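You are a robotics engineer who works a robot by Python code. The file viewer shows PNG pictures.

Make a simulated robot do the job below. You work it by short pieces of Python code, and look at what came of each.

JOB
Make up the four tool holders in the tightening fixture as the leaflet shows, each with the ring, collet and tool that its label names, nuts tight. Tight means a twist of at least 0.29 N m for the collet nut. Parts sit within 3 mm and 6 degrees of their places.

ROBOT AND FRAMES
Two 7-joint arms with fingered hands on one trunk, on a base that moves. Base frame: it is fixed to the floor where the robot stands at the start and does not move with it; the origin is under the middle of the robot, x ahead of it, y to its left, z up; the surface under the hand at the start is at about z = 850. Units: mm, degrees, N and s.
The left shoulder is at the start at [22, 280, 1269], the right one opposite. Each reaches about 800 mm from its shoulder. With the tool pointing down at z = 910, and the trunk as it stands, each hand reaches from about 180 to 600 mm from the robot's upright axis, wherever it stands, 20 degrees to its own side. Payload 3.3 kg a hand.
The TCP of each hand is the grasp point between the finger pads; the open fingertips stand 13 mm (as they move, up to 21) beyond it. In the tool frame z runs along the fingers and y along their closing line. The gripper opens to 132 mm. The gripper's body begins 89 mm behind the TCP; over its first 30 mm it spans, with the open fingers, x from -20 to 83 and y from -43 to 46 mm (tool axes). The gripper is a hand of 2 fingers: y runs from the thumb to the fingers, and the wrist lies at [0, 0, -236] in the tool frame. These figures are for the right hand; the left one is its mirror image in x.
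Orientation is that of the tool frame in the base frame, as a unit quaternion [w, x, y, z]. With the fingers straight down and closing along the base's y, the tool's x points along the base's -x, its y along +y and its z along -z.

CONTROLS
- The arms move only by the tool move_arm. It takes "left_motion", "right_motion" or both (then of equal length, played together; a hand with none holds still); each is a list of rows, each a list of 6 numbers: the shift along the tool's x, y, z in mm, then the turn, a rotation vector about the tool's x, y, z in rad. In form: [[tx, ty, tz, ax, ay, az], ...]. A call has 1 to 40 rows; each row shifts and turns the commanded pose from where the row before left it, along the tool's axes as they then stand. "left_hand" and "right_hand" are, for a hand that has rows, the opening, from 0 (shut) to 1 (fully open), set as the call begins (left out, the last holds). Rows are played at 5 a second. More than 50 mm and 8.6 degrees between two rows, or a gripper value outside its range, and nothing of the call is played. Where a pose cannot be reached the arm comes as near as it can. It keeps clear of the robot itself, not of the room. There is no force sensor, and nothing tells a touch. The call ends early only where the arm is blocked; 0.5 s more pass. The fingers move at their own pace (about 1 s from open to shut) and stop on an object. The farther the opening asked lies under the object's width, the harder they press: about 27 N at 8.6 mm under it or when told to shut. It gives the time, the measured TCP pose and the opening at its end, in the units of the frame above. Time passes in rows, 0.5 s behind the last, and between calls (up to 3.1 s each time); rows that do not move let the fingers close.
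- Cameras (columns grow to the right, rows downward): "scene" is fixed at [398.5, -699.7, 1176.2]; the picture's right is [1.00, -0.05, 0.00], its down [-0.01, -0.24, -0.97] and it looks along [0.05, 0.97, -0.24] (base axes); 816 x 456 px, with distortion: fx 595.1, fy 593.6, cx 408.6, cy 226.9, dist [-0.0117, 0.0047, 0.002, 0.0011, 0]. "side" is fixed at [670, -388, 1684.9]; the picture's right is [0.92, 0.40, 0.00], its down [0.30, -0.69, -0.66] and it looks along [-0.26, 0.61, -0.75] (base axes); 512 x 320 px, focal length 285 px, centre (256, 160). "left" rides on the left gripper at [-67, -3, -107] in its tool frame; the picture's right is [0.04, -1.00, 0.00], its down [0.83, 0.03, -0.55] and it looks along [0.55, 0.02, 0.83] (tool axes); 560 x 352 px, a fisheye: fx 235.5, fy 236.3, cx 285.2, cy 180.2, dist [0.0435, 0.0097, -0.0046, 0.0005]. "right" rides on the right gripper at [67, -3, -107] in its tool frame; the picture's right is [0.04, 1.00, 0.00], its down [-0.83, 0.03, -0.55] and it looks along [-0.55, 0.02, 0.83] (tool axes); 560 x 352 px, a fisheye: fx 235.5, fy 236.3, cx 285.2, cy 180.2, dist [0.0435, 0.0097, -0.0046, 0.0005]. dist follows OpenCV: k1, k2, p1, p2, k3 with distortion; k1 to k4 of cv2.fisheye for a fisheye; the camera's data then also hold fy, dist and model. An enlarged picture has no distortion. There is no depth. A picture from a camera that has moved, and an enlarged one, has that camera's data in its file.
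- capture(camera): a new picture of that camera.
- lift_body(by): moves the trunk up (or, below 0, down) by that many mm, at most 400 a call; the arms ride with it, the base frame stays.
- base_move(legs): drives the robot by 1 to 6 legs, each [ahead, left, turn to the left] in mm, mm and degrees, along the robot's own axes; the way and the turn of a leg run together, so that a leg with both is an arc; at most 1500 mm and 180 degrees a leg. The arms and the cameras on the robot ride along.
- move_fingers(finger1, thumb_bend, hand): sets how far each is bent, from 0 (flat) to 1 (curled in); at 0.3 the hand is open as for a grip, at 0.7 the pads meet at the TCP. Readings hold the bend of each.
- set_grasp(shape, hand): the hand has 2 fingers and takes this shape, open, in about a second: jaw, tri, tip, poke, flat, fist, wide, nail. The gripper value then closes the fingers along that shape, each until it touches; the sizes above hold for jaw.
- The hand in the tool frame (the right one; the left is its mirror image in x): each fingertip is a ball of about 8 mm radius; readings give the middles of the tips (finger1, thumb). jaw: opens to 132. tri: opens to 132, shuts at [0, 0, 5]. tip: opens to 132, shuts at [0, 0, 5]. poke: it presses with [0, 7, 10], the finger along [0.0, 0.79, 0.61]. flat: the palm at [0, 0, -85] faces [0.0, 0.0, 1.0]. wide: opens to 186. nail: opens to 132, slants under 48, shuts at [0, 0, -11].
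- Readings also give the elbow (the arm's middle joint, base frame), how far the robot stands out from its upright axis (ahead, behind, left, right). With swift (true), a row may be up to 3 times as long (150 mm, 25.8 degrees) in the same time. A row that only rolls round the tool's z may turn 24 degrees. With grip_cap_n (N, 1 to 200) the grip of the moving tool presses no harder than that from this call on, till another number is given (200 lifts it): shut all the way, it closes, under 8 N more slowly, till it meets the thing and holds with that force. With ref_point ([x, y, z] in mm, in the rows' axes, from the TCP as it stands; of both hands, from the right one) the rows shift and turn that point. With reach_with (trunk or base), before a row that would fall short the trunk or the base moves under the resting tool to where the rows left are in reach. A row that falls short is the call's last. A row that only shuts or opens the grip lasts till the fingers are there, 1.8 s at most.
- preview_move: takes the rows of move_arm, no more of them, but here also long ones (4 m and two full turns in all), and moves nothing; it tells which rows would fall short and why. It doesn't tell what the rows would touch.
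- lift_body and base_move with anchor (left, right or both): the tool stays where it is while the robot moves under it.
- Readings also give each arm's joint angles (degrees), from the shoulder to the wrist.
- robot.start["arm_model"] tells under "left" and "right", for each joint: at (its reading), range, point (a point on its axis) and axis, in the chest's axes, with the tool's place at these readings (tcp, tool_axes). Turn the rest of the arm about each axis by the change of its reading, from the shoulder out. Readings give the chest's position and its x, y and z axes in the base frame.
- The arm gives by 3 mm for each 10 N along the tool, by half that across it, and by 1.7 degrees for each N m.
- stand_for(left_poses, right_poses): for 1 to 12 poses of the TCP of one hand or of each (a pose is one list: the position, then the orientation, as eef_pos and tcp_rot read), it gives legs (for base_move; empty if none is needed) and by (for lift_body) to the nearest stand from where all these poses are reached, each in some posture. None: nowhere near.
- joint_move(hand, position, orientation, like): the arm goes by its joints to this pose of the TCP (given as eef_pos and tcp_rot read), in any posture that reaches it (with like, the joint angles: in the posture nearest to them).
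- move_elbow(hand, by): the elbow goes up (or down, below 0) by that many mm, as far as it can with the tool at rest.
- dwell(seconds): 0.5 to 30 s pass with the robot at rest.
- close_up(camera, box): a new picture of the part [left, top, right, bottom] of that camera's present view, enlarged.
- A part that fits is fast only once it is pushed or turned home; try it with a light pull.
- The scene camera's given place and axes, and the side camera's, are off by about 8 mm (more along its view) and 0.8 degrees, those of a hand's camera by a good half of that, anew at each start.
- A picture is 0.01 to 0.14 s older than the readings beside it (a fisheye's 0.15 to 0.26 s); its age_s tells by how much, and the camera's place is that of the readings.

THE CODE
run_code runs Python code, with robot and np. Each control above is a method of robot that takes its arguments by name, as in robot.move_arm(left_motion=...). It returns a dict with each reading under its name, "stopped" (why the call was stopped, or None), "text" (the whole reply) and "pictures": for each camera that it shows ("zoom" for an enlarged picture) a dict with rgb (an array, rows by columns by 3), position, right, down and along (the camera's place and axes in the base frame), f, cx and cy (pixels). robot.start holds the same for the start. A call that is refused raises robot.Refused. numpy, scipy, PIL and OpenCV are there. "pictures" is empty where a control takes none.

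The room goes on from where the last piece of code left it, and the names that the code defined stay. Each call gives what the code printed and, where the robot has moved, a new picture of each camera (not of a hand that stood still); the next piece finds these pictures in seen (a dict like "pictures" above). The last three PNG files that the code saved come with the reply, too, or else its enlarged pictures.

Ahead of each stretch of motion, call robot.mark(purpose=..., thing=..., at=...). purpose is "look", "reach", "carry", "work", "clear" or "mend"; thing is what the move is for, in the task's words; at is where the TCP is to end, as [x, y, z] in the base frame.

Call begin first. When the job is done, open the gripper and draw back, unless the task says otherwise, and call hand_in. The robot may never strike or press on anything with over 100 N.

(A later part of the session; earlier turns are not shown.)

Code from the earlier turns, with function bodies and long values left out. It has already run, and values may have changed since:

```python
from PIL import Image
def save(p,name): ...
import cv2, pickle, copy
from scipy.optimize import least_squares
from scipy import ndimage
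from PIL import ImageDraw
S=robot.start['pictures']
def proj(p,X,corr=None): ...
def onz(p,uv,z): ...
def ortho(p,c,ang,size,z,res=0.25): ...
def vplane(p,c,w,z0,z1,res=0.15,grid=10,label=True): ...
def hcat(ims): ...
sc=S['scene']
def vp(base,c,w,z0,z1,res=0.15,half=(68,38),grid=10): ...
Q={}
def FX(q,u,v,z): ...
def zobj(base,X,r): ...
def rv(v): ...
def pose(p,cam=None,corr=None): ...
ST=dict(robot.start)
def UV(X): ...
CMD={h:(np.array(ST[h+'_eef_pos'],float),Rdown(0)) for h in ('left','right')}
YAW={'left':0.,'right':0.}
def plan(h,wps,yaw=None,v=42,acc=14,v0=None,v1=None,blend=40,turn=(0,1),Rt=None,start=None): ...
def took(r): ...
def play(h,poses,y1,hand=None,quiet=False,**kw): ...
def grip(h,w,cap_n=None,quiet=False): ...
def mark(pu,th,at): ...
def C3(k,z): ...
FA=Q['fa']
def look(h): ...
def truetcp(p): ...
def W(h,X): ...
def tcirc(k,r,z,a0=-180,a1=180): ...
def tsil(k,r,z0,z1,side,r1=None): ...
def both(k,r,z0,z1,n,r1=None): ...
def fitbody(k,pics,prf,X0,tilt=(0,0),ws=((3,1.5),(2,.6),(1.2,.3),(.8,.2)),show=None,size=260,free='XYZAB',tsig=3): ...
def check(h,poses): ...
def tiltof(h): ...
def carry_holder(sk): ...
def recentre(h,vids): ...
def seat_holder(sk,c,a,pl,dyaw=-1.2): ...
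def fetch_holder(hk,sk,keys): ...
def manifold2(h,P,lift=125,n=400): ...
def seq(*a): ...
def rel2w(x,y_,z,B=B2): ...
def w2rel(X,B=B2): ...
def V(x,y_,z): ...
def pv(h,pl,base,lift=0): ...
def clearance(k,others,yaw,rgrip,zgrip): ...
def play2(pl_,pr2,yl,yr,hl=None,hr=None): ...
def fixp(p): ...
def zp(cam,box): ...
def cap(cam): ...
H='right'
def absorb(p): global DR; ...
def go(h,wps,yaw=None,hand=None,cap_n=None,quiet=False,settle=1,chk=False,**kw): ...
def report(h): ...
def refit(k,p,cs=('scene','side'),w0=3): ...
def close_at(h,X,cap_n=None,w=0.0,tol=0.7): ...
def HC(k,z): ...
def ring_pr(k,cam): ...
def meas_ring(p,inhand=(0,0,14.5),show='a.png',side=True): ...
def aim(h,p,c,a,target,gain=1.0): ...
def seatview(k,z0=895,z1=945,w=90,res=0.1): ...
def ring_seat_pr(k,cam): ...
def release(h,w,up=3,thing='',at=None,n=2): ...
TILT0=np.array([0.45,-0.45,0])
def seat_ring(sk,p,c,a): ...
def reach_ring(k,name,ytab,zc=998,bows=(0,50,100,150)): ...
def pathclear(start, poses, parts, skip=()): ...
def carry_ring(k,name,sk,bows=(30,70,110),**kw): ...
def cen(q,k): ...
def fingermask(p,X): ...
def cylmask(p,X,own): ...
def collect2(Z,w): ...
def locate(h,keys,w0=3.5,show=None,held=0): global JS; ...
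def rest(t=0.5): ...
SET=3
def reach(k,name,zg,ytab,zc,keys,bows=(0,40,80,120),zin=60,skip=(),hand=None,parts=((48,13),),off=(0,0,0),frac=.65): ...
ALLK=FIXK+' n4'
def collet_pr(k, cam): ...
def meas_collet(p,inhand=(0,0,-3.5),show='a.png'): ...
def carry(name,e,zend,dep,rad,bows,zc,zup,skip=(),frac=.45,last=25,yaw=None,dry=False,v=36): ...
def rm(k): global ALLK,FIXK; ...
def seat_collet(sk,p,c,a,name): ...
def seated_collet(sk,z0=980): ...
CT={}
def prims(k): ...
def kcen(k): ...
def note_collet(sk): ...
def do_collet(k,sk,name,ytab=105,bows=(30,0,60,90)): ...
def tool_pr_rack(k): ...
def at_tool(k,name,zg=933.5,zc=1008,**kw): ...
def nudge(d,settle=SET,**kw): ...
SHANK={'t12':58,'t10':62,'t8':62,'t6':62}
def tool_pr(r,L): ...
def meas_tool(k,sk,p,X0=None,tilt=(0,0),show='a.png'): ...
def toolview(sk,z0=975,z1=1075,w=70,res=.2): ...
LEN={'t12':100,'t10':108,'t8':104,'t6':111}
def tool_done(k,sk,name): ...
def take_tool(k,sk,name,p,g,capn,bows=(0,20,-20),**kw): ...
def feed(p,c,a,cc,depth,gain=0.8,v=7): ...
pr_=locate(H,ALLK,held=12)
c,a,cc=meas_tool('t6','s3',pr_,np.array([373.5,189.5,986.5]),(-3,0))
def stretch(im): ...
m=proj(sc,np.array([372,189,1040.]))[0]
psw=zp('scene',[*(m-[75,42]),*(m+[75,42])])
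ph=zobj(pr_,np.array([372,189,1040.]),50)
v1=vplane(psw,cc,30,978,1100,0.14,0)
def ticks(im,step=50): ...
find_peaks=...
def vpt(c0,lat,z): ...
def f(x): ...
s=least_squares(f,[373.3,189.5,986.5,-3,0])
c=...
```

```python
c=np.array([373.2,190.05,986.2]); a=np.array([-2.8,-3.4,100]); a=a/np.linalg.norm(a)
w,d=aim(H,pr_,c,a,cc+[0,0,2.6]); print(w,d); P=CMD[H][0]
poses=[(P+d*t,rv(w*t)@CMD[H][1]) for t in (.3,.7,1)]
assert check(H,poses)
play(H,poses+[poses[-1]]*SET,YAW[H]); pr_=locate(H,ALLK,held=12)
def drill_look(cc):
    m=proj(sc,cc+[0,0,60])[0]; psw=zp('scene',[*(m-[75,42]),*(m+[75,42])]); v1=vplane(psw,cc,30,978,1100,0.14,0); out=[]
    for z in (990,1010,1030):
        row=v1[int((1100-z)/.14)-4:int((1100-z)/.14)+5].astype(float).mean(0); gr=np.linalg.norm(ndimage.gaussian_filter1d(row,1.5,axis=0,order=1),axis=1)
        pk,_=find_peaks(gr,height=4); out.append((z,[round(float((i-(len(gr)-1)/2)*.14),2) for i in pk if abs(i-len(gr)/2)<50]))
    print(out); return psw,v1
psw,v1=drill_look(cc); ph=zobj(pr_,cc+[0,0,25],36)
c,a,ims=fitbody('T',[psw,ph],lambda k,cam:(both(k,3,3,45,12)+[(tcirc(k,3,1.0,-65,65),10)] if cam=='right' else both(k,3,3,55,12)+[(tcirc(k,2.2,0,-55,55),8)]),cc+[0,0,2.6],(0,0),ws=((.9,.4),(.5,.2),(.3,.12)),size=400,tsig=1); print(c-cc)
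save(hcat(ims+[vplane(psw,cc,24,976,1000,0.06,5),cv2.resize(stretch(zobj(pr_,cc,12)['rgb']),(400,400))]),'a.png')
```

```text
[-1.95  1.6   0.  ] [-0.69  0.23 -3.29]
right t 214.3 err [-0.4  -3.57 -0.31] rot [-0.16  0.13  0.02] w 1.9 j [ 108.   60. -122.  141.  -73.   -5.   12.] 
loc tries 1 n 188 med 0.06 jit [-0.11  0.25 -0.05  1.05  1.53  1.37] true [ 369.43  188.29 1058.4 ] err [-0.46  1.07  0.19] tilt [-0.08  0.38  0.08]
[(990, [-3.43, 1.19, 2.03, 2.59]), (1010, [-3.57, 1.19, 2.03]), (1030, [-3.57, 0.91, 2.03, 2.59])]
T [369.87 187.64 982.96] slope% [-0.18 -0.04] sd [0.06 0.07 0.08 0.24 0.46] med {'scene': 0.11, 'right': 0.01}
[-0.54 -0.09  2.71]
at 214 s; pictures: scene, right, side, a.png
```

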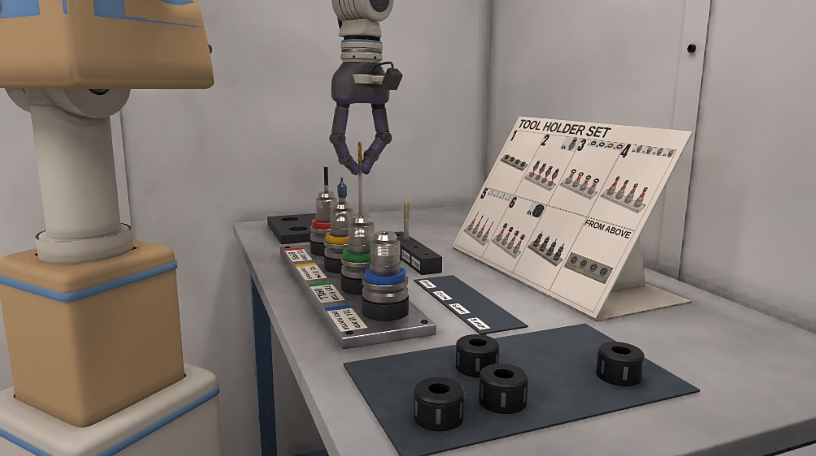

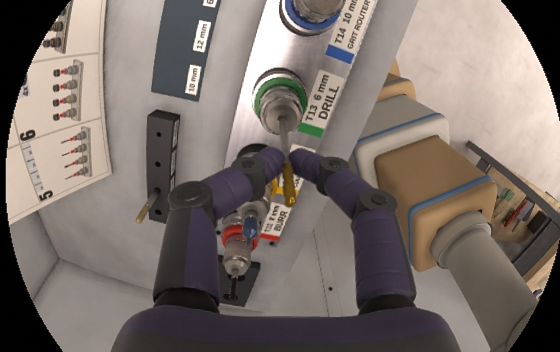

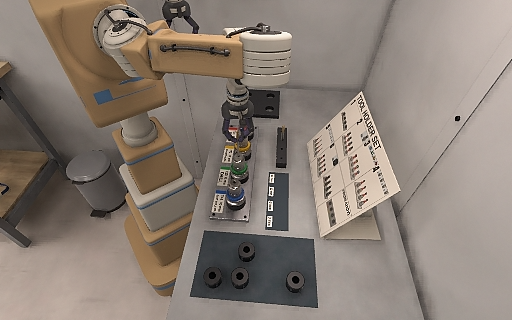

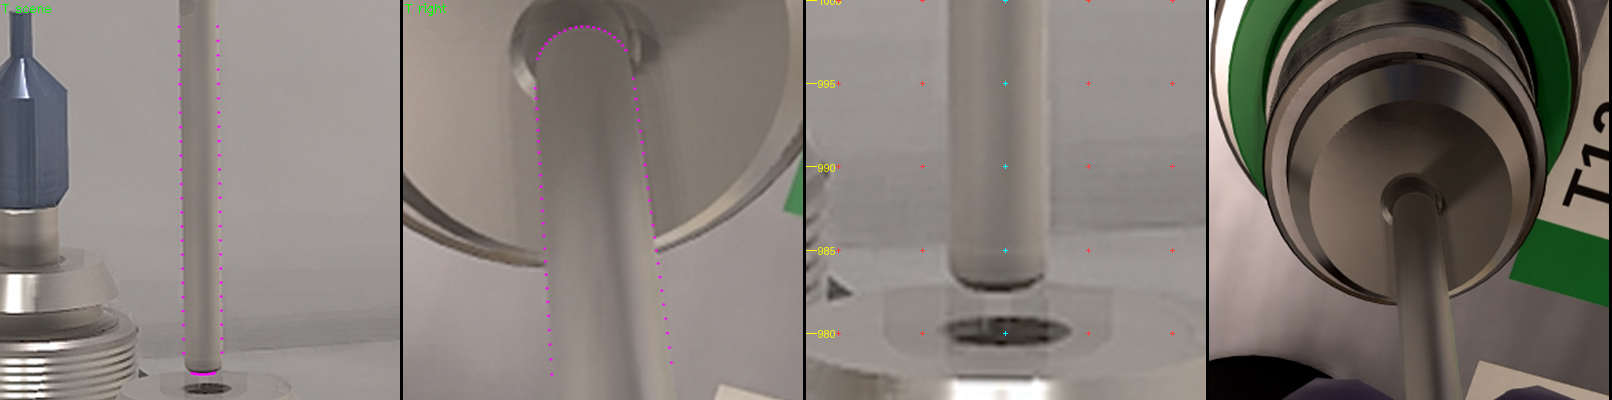

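```python
P=CMD[H][0]
go(H,[P+[.5,.1,-1.5],P+[.5,.1,-2.7-58.3]],v=7,acc=.8,v0=1.2,v1=1.5,blend=1,settle=SET)
pr_=locate(H,ALLK,held=12)
save(hcat([toolview('s3',975,1055),cv2.resize(zobj(pr_,CT['s3']+[0,0,20],35)['rgb'],(400,400))]),'a.png')
```

```text
right t 218.0 err [ 0.69 -3.88  1.79] rot [-0.15  0.13  0.12] w 1.3 j [  95.   58. -124.  133.  -66.  -16.    5.] 
loc tries 1 n 146 med 0.05 jit [-0.06  0.12  0.07  0.42  1.25  2.47] true [370.17 188.03 998.69] err [-0.21  0.7   1.48] tilt [-0.03  0.43  0.09]
at 218 s; pictures: scene, right, side, a.png
```

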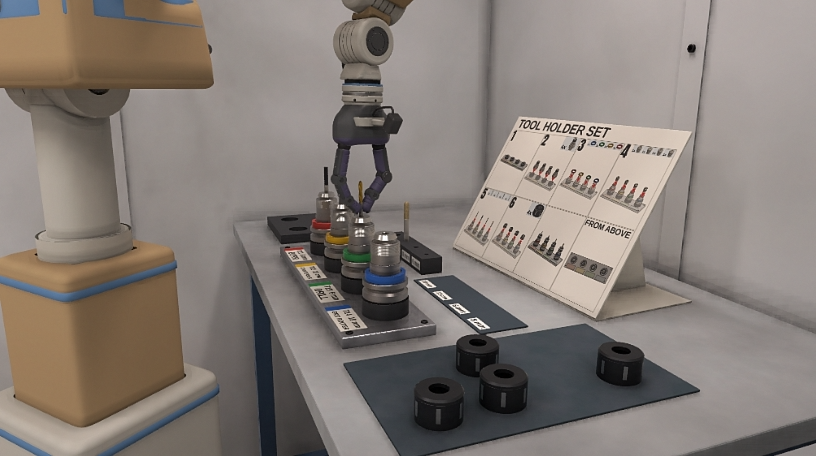

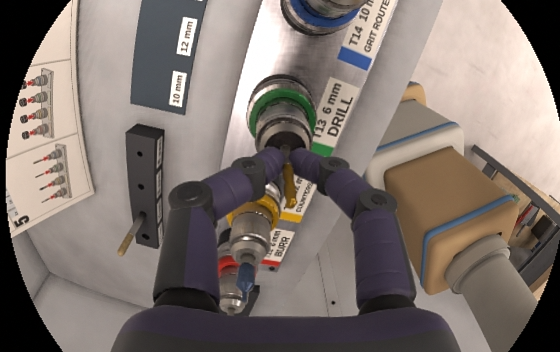

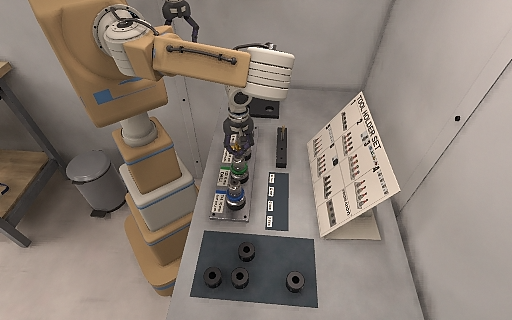

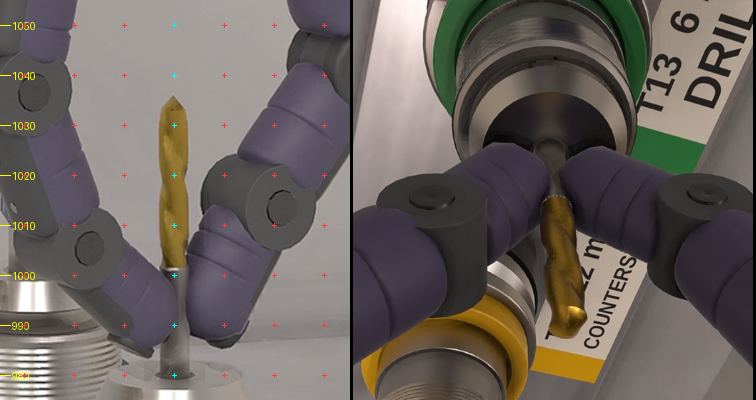

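```python
LEN['t6']=112
tool_done('t6','s3','drill')
def trunk(by):
    r=robot.lift_body(by=by); took(r); print(r['stopped'],ST['trunk travel left (down, up)'])
    for h in CMD: CMD[h]=(CMD[h][0]+[0,0,by],CMD[h][1])
    report(H)
mark('clear','drill',CMD[H][0]+[0,0,55])
trunk(55)
def reach_from(k,name,zg,ytab,zc,keys,off=(0,0,0),zin=60,hand=None,bow=0):
    dst=C3(k,zg)+np.array(off); P=CMD[H][0]; dn=(dst-P)*[1,1,0]; L=np.linalg.norm(dn); dn/=L; nb=np.array([-dn[1],dn[0],0])
    if nb@rv([0,0,57])@[1,0,0]<0: nb=-nb
    poses,y1=plan(H,[np.r_[(P+dn*L*.55+nb*bow)[:2],zc],np.r_[dst[:2],zg+zin],dst],yaw=FA+ytab,Rt=TILT0,blend=[70,30],turn=(.1,.75),v1=2.5,acc=11)
    far=[p for p in poses if np.linalg.norm(p[0][:2]-dst[:2])>15]; cl_=pathclear(P,far,((48,13),),skip=(k,)); print(cl_); assert cl_[0]>3 and check(H,poses)
    mark('reach',name,C3(k,zg)); play(H,poses+[poses[-1]]*SET,y1,hand)
    return locate(H,' '.join(x for x in keys.split() if x!=k),w0=4)
pr_=reach_from('t10','grit router',935,105,1055,ALLK,off=(.3,-1,2))
P,R=truetcp(pr_); g=C3('t10',935)-[0,.3,0]; print('off',R.T@(g-P))
save(hcat([vp(sc,cen(Q,'t10'),80,900,970,.2),cv2.resize(zobj(pr_,P,35)['rgb'],(350,350))]),'a.png')
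```

```text
None [-729.0, 32.0]
right t 221.3 err [ 1.29 -4.39 -0.11] rot [-0.26  0.19  0.12] w 35.7 j [ 70.  62. -90. 133. -83. -17.   4.] 
(5.2, 'Ts3')
right t 224.9 err [ 1.66 -4.17 -2.6 ] rot [-0.26  0.08  0.12] w 35.7 j [  72.   12. -117.   37.  -56.   11.  -33.] 
loc tries 1 n 72 med 0.04 jit [-0.05  0.21  0.12 -0.09  3.08  2.67] true [450.32 422.47 934.95] err [ 0.02  2.17 -2.05] tilt [-0.25  0.28  0.13]
off [ 1.04  1.09 -0.06]
at 225 s; pictures: scene, right, left, side, a.png
```

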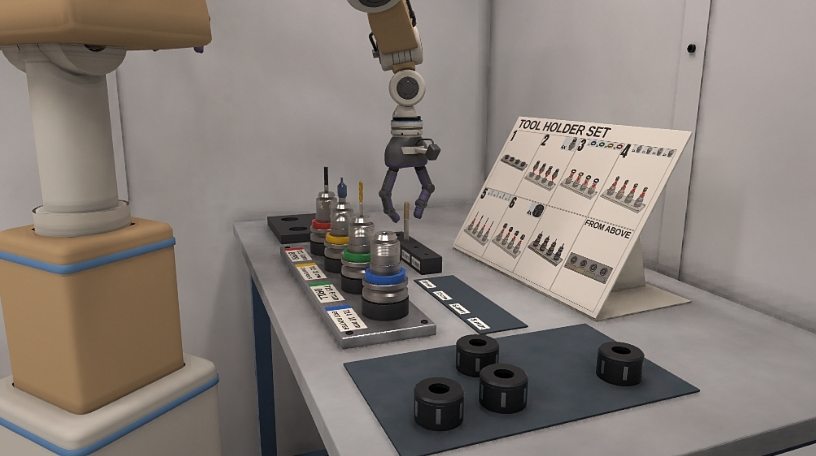

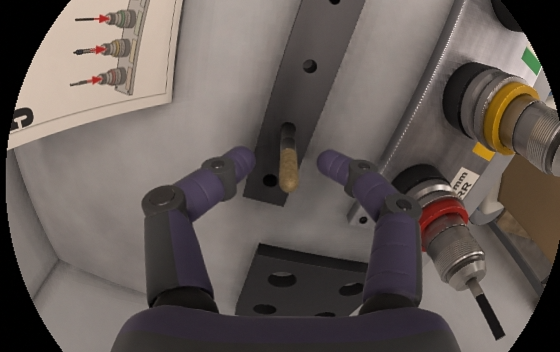

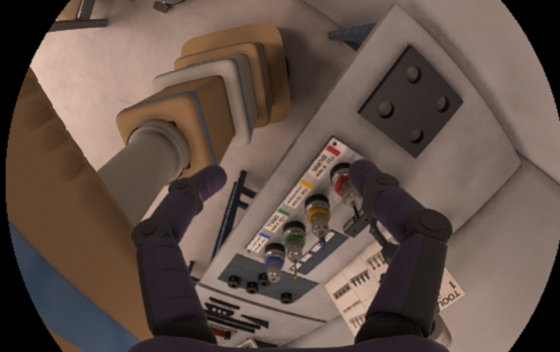

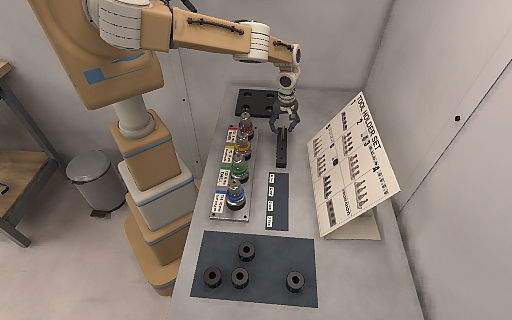

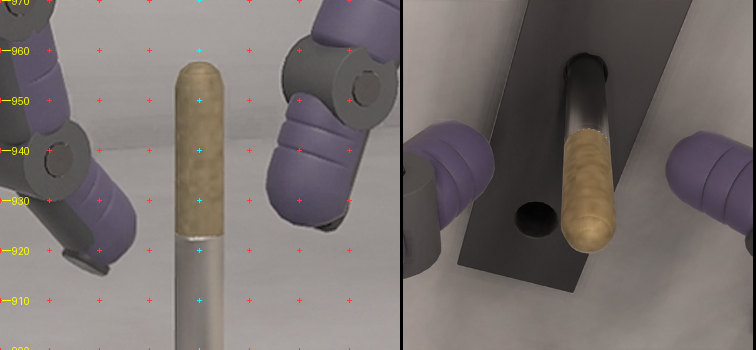

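```python
nudge(g-truetcp(pr_)[0],settle=0); grip(H,0.0,cap_n=17); rm('t10')
carry('grit router',np.r_[CT['s4'][:2],1068.5]+[.3,-.8,0],1008,85,7,(40,60,80),1076,110,frac=.5,last=20,v=30)
pr_=locate(H,ALLK,held=14); P,R=truetcp(pr_); c,a,cc=meas_tool('t10','s4',pr_,P+R@[0,0,84])
```

```text
right t 227.5 err [ 0.78 -3.79 -1.25] rot [-0.26  0.08  0.12] w 6.4 j [  72.   13. -116.   39.  -56.   10.  -33.] 
bow 40 (3.5, 's4')
right t 232.7 err [ 0.7  -2.56 -1.1 ] rot [-0.26  0.08  0.12] w 0.0 j [  86.   91. -110.  142.  -74.  -19.  -18.] 
loc tries 1 n 185 med 0.07 jit [-0.07  0.09  0.08  3.35  0.14  1.14] true [ 405.88   83.48 1068.17] err [-0.32  0.26 -0.33] tilt [-0.25  0.28  0.18]
T [407.4   82.48 981.96] slope% [-5.32 -0.33] sd [0.13 0.11 0.12 3.25 3.01] med {'scene': 0.11, 'right': 0.11}
Cs4 [405.98  84.08 980.2 ] slope% [0. 0.] sd [0.06 0.07 0.07] med {'scene': 0.02, 'right': 0.03}
in hand [ 1.78 -0.33 86.21] tip - bore [ 1.42 -1.6   1.77]
at 233 s; pictures: scene, right, side, a.png
```

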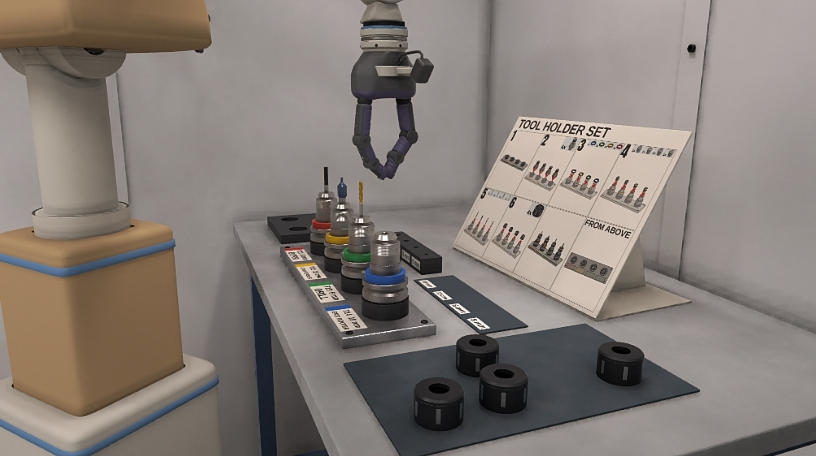

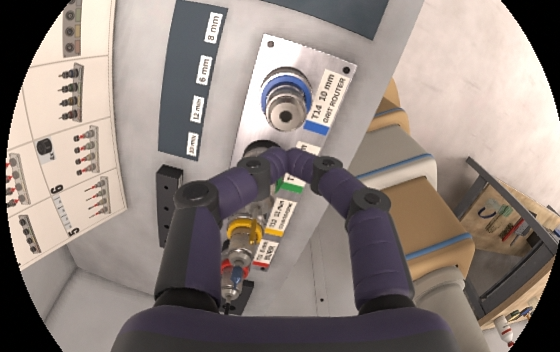

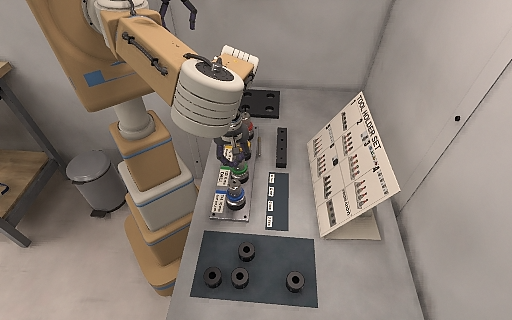

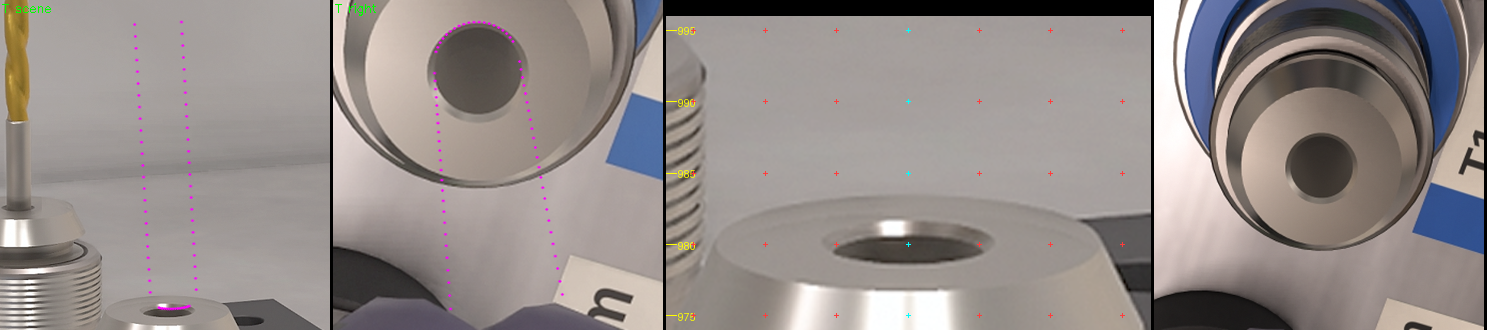

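```python
p1=zp('side',[225,115,295,175]); p2=zp('scene',[335,205,445,275]); pl=look('left')
X=onz(S['side'],(259,148),856); print(X,UV(X))
save(hcat([cv2.resize(p1['rgb'],None,fx=1.5,fy=1.5,interpolation=cv2.INTER_CUBIC),zobj(pl,X,90)['rgb']]),'a.png')
save(hcat([p2['rgb'],zobj(pr_,X,90)['rgb']]),'b.png')
```

```text
[374.05 362.74 856.  ] [ 59.31 108.86]
at 233 s; pictures: a.png, b.png
```

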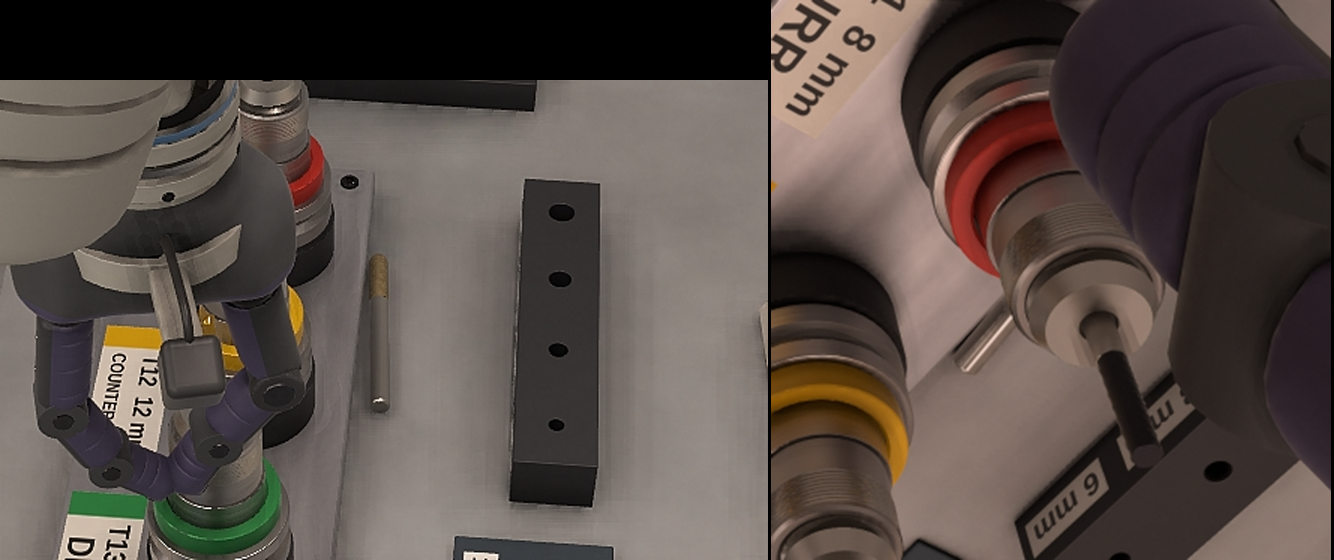

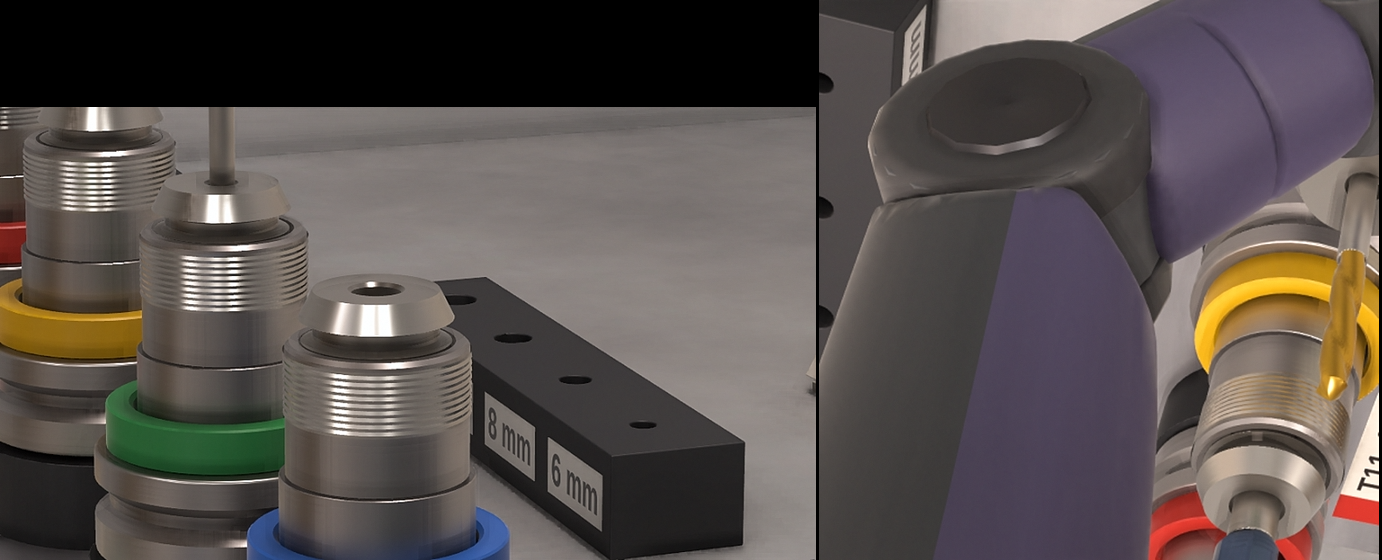

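```python
A_=onz(p1,(381/1.5,(405-80)/1.5),855.6); B_=onz(p1,(378/1.5,(259-80)/1.5),855.6); print(A_,UV(A_),B_,UV(B_),np.linalg.norm(A_-B_))
for uv in ((372,(172-80)),(352,(440-80))): print('plate edge',UV(onz(p1,np.array(uv)/1.5,866.3)))
for uv in ((524,100),(600,103),(512,383),(598,385)): print('block',UV(onz(p1,np.array(uv)/1.5,880)))
pz=zp('side',[243,128,275,168]); im=ortho(pz,FX(Q,60,110,0.),FA,(160,70),855.6,0.15)
I=Image.fromarray(stretch(im)); D=ImageDraw.Draw(I)
for v_ in range(40,190,10):
    for u_ in range(30,100,10):
        x=(110-v_)/.15+im.shape[1]/2; y_=(60-u_)/.15+im.shape[0]/2; D.line([x-2,y_,x+2,y_],fill=(255,0,0)); D.line([x,y_-2,x,y_+2],fill=(255,0,0))
        if v_==40: D.text((x+4,y_-5),str(u_),fill=(255,255,0))
        if u_==90: D.text((x-8,y_-14),str(v_),fill=(255,255,0))
save(np.array(I),'a.png')
save(hcat([toolview(k,975,1045,40,.2) for k in ('s1','s2','s3')]),'b.png')
```

```text
[392.46 325.34 855.6 ] [64.72 67.52] [350.71 420.87 855.6 ] [ 55.89 171.4 ] 104.25948795406262
plate edge [ 48.47 227.35]
plate edge [52.84 33.56]
block [129.79 212.96]
block [169.87 214.28]
block [129.7  13.6]
block [170.06  15.94]
at 233 s; pictures: a.png, b.png
```

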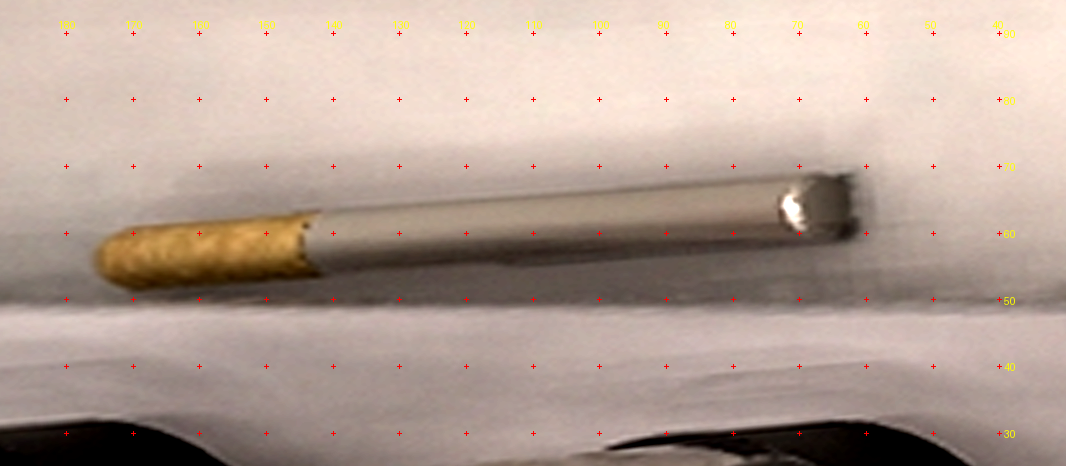

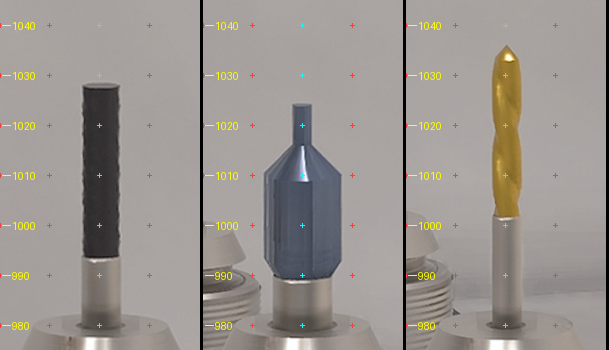

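```python
P,R=truetcp(pr_); print(P,ST['right_fingertips'])
save(vp(sc,P[:2],130,P[2]-22,P[2]+75,0.14,(60,38),5),'a.png')
def TB(u,v,z): return FX(Q,float(u),float(v),float(z))
y=FA+184.4
print(pv('right',[(TB(80,-60,1075),FA+140),(TB(85,86,1000),y),(TB(60,86,900),y),(TB(58,86,872),y),(TB(85,86,872),y),(TB(58,90,863),y),(TB(75,90,863),y),(TB(85,120,960),y),(TB(85,120,900),FA+94),(TB(85,120,850),FA+94)],(0,0,0)))
```

```text
[ 405.88   83.48 1068.17] [[0.0, 4.7, 5.4], [-0.6, -5.6, 3.6]]
ok
at 233 s; pictures: scene, side, a.png
```

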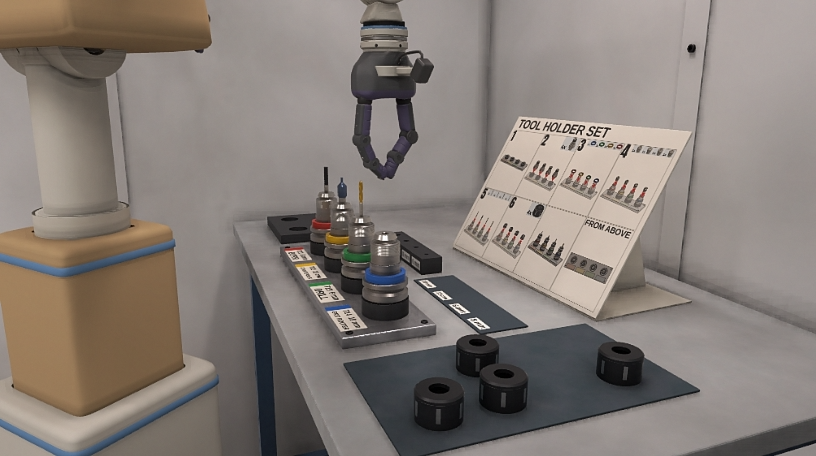

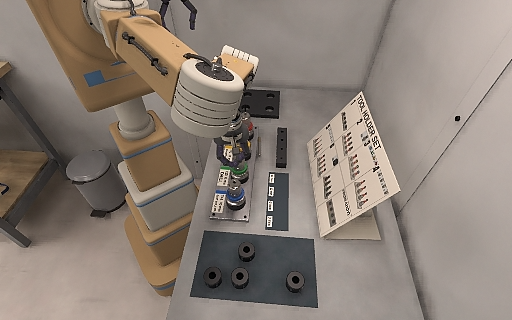

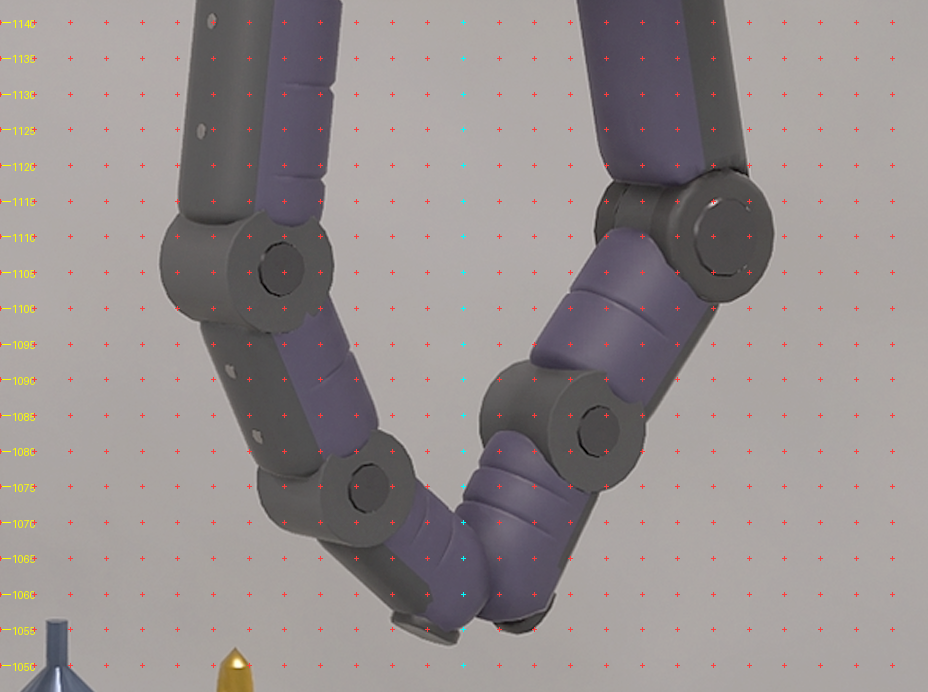

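```python
mark('mend','grit router',TB(58,84,873))
poses,y1=plan(H,[TB(90,-110,1062),TB(85,70,990),TB(60,84,915),TB(58,84,884)],yaw=FA+184.4,Rt=TILT0,blend=[50,60,20],turn=(.05,.65),v1=2.5,acc=10)
print(pathclear(CMD[H][0],poses[:-6],((43,14),)),len(poses)); assert check(H,poses)
play(H,poses+[poses[-1]]*SET,y1)
pr_=locate(H,ALLK,w0=4); P,R=truetcp(pr_); print(UV(P),P[2])
def orthogrid(p,uc,vc,su,sv,z,res=.15,st=10):
    im=ortho(p,FX(Q,uc,vc,0.),FA,(sv,su),z,res); I=Image.fromarray(stretch(im)); D=ImageDraw.Draw(I)
    vs=range(int(np.ceil((vc-sv/2)/st)*st),int(vc+sv/2),st); us=range(int(np.ceil((uc-su/2)/st)*st),int(uc+su/2),st)
    for v_ in vs:
        for u_ in us:
            x=(vc-v_)/res+im.shape[1]/2; y_=(uc-u_)/res+im.shape[0]/2; D.line([x-2,y_,x+2,y_],fill=(255,0,0)); D.line([x,y_-2,x,y_+2],fill=(255,0,0))
            if v_==vs[-1]: D.text((x+4,y_-5),str(u_),fill=(255,255,0))
            if u_==us[-1]: D.text((x-8,y_+2),str(v_),fill=(255,255,0))
    return np.array(I)
save(orthogrid(zobj(pr_,TB(70,115,856),75),70,115,80,150,855.5),'a.png')
```

```text
(24.9, 's2') 18
right t 237.0 err [ 0.03 -4.52 -1.4 ] rot [-0.52  0.2   0.07] w 0.0 j [  65.   25. -115.   71.  -49.  -11.  -98.] 
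loc tries 1 n 101 med 0.08 jit [ 0.09  0.17  0.09 -2.12 -1.92 -0.12] true [380.27 339.38 882.48] err [-0.53  0.59 -1.52] tilt [-0.64  0.05  0.11]
[57.69 84.73] 882.4780647270054
at 237 s; pictures: scene, right, side, a.png
```

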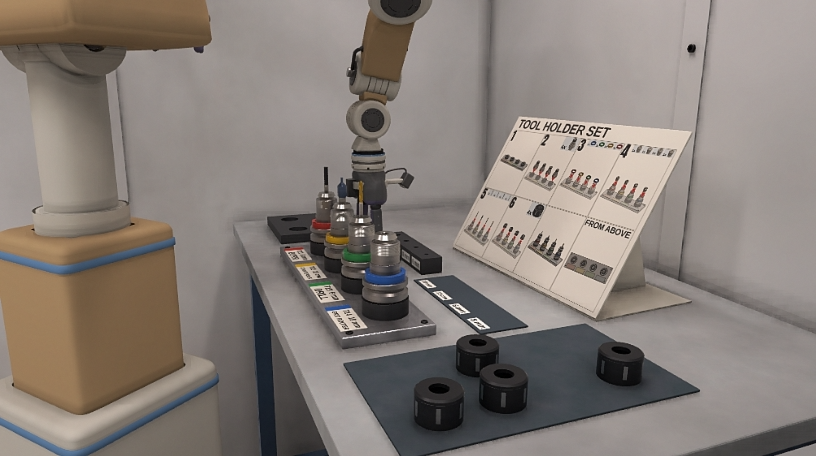

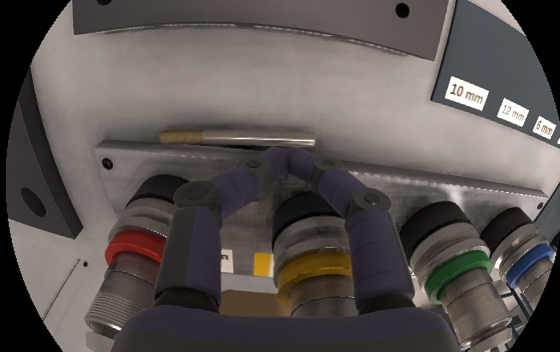

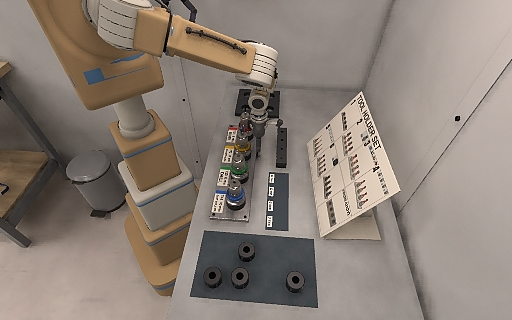

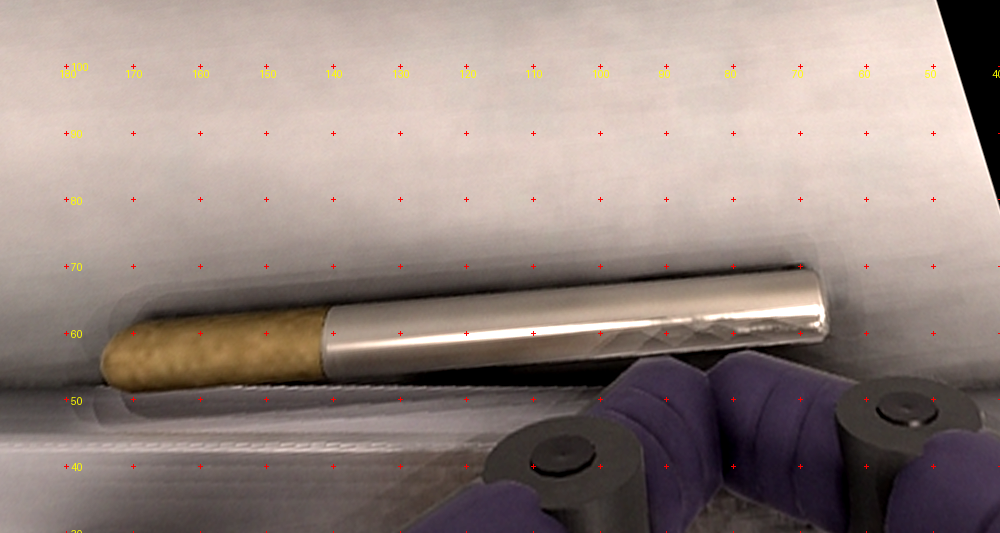

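```python
wp=[W(H,TB(58.8,84,872.7)),W(H,TB(80,85.6,872.7)),W(H,TB(82,85.8,880))]
go(H,wp,v=3,acc=2,blend=[1,2],settle=SET)
pr_=locate(H,ALLK,w0=4); P,R=truetcp(pr_); print(UV(P),P[2])
save(orthogrid(zobj(pr_,TB(75,115,856),75),80,115,70,150,855.5),'a.png')
```

```text
right t 240.5 err [-0.58 -3.81 -1.12] rot [-0.52  0.2   0.07] w 0.0 j [  65.   24. -116.   64.  -49.   -6. -102.] 
loc tries 1 n 102 med 0.05 jit [ 0.05  0.18  0.04  0.08 -3.21 -1.69] true [402.47 348.32 880.58] err [-1.02  0.71 -0.95] tilt [-0.63  0.04  0.11]
[81.58 86.06] 880.5762058444064
at 241 s; pictures: scene, right, side, a.png
```

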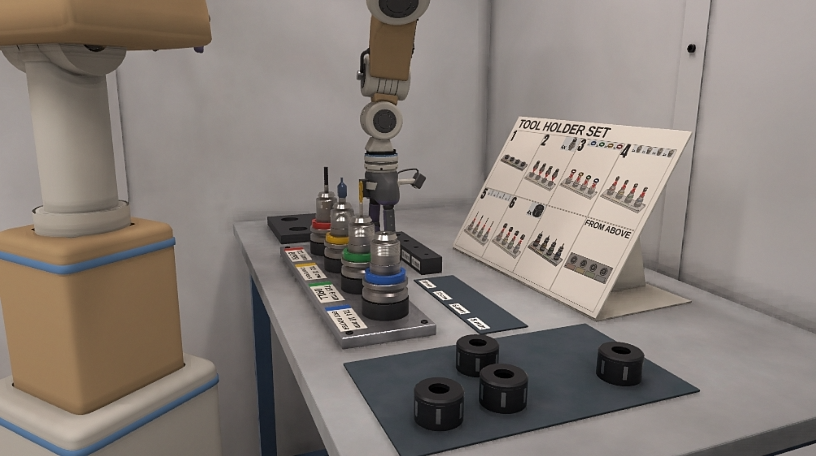

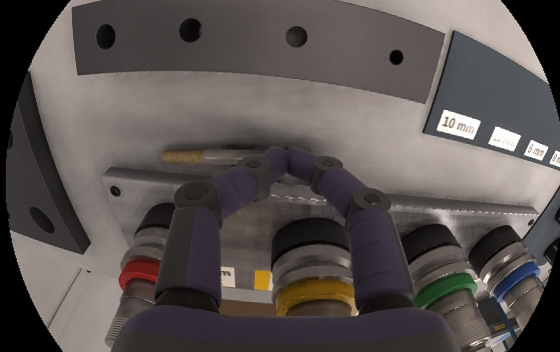

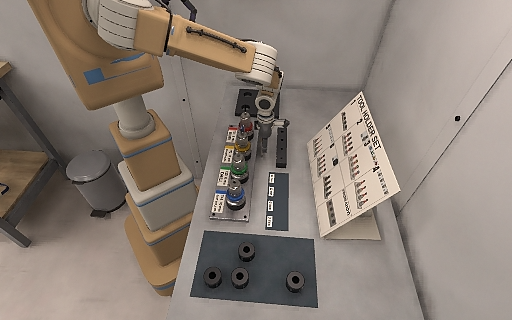

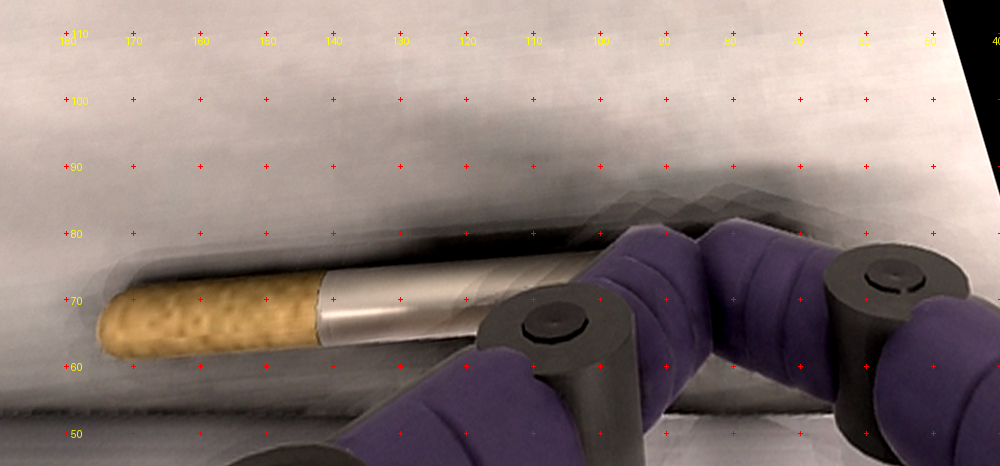

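```python
wp=[W(H,TB(62,110,880.5)),W(H,TB(62,110,872.8)),W(H,TB(90,112.1,872.8)),W(H,TB(91,112.2,900))]
poses,y1=plan(H,wp[:2],v=10,acc=4,v1=2.5,blend=5); p2,_=plan(H,wp[2:],v=3.5,acc=2,v0=2.5,blend=2,start=poses[-1])
p2a,_=plan(H,[wp[2]],v=3.5,acc=2,v0=2.5,v1=2.5,start=poses[-1]); p3,_=plan(H,[wp[3]],v=10,acc=4,v0=2.5,start=p2a[-1])
allp=poses+p2a+p3; play(H,allp+[allp[-1]]*SET,YAW[H])
pr_=locate(H,ALLK,w0=4); P,R=truetcp(pr_); print(UV(P),P[2])
save(orthogrid(zobj(pr_,TB(85,115,856),75),85,115,60,150,855.5),'a.png')
```

```text
right t 245.2 err [-0.48 -3.09 -2.05] rot [-0.52  0.2   0.07] w 0.0 j [  68.   21. -115.   60.  -52.   -3. -102.] 
loc tries 1 n 106 med 0.07 jit [ 0.19  0.07  0.03 -1.33 -2.22 -3.44] true [403.25 376.39 899.28] err [-0.76  1.   -1.67] tilt [-0.63  0.06  0.1 ]
[ 91.34 112.39] 899.2779339853414
at 245 s; pictures: scene, right, side, a.png
```

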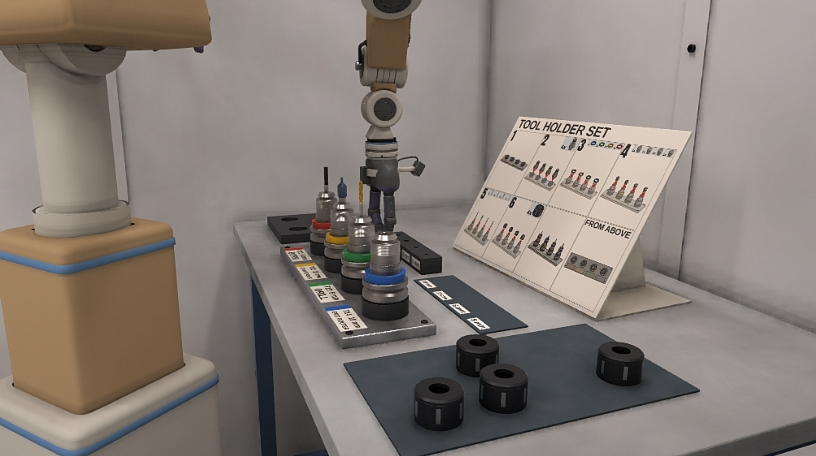

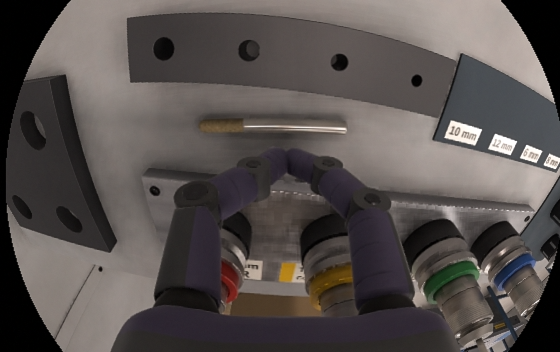

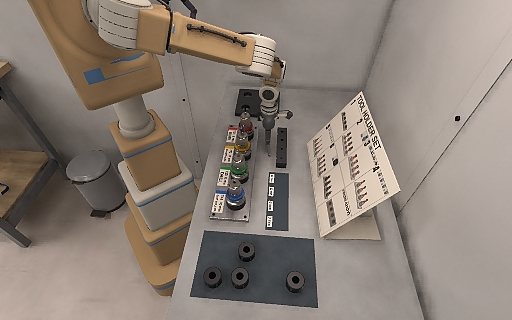

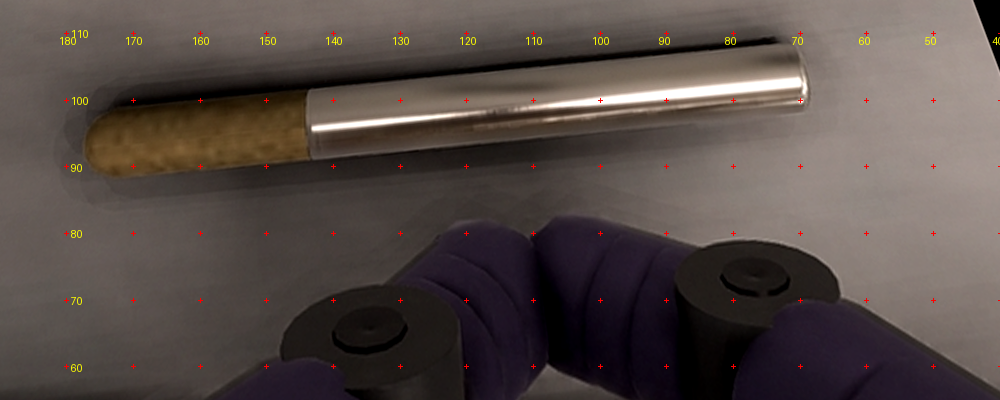

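```python
r=robot.set_grasp(shape='nail',hand='right'); took(r)
P,R=CMD[H]; play(H,[(P,R)]*7,YAW[H],20/132,grip_cap_n=6); print(ST['right_fingertips'],ST['right_bend'],ST['right_shape'])
pr_=locate(H,ALLK,w0=4); P,R=truetcp(pr_)
def handplane(p,xoff=0,w=150,z0=-70,z1=25,res=.15):
    P,R=truetcp(p); ph=zp(H,[130,110,440,300]); ph['vid']=p['vid']
    jj,ii=np.meshgrid(np.arange(-w/2,w/2,res),np.arange(z0,z1,res)); X=P+np.stack([0*jj+xoff,jj,ii],-1)@R.T
    uv=proj(ph,X.reshape(-1,3)).reshape(*jj.shape,2).astype(np.float32); I=Image.fromarray(stretch(cv2.remap(ph['rgb'],uv[...,0],uv[...,1],cv2.INTER_CUBIC))); D=ImageDraw.Draw(I)
    for y_ in range(-70,71,10):
        for z in range(-60,21,10):
            a_,b_=(y_+w/2)/res,(z-z0)/res; D.line([a_-2,b_,a_+2,b_],fill=(255,0,0)); D.line([a_,b_-2,a_,b_+2],fill=(255,0,0))
            if y_==-70: D.text((a_+4,b_-5),str(z),fill=(255,255,0))
            if z==20: D.text((a_-8,b_+2),str(y_),fill=(255,255,0))
    return np.array(I)
save(handplane(pr_,10.5),'a.png')
save(hcat([orthogrid(zobj(pr_,TB(95,115,856),75),98,120,40,130,855.5,.2),zp('side',[245,115,300,160])['rgb']]),'b.png')
```

```text
right t 250.3 err [-0.8  -5.09 -0.95] rot [-0.49  0.09  0.07] w 20.0 j [  68.   21. -115.   61.  -52.   -4. -102.] 
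[[-0.1, 17.3, -10.9], [-0.5, -17.8, -12.0]] [0.7, 0.54] nail
loc tries 1 n 91 med 0.07 jit [ 0.11  0.08  0.08 -1.57 -2.9  -0.8 ] true [403.1  376.33 899.36] err [-0.9   0.94 -1.58] tilt [-0.6   0.03  0.12]
at 250 s; pictures: scene, right, side, a.png, b.png
```

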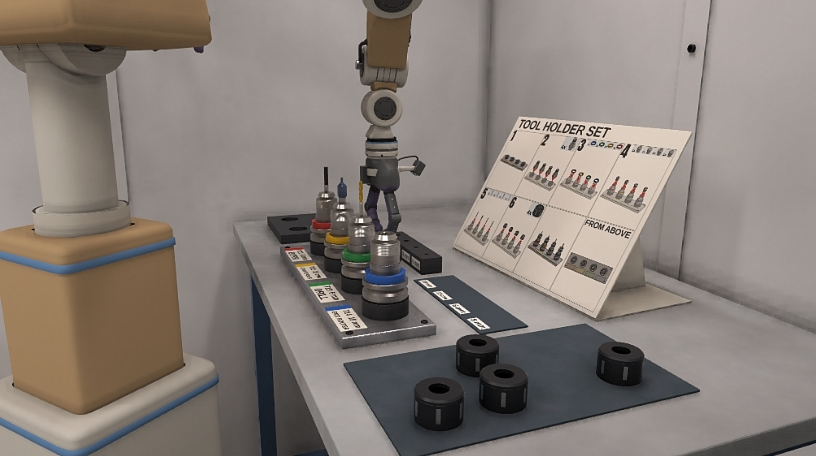

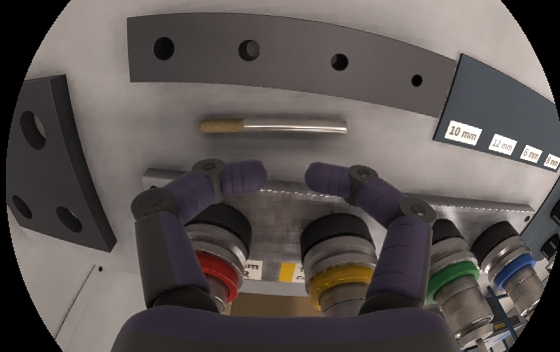

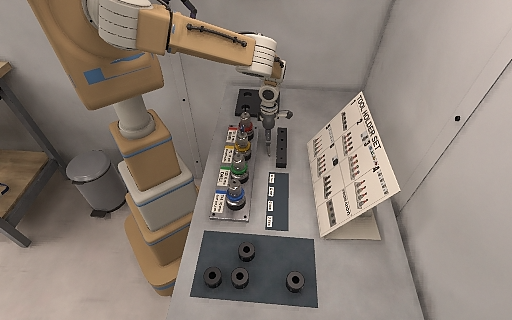

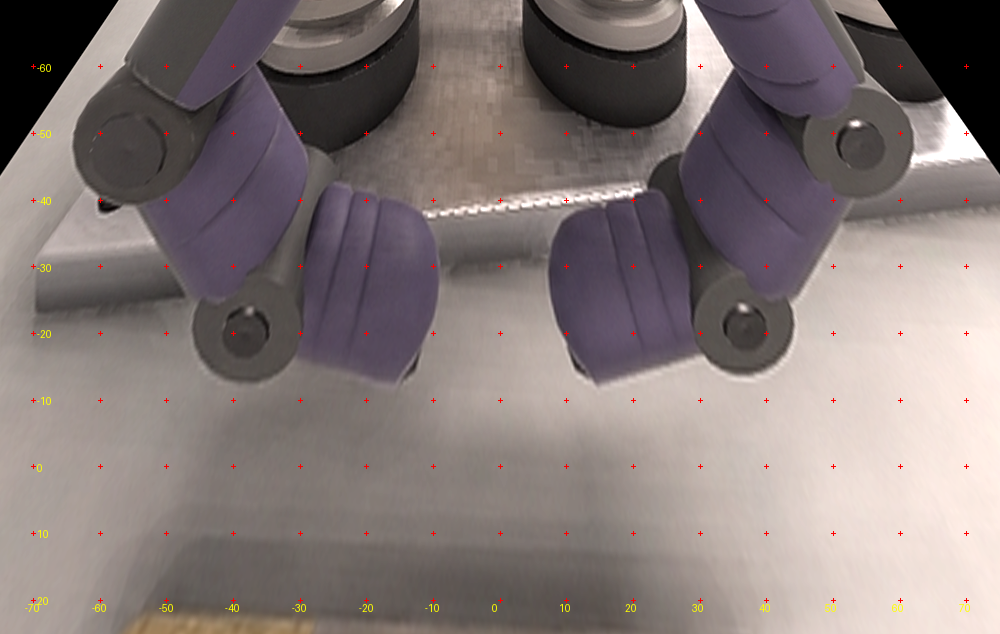

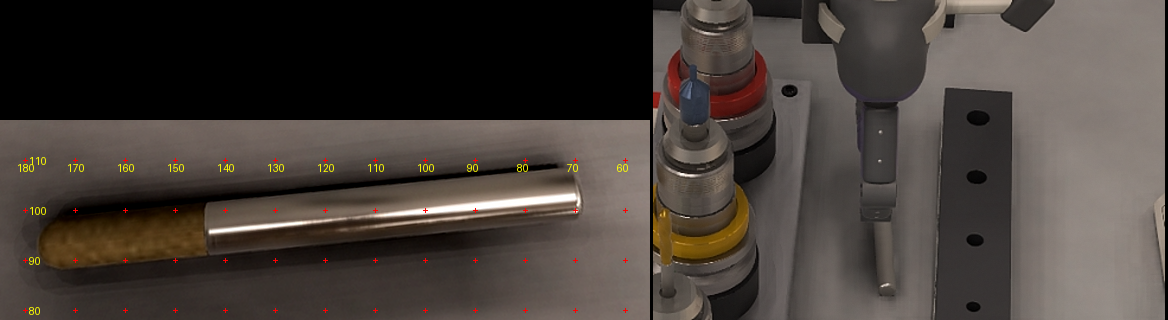

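```python
save(orthogrid(zp('side',[240,140,310,230]),110,-20,150,260,852,.25),'a.png')
```

```text
at 250 s; pictures: a.png
```

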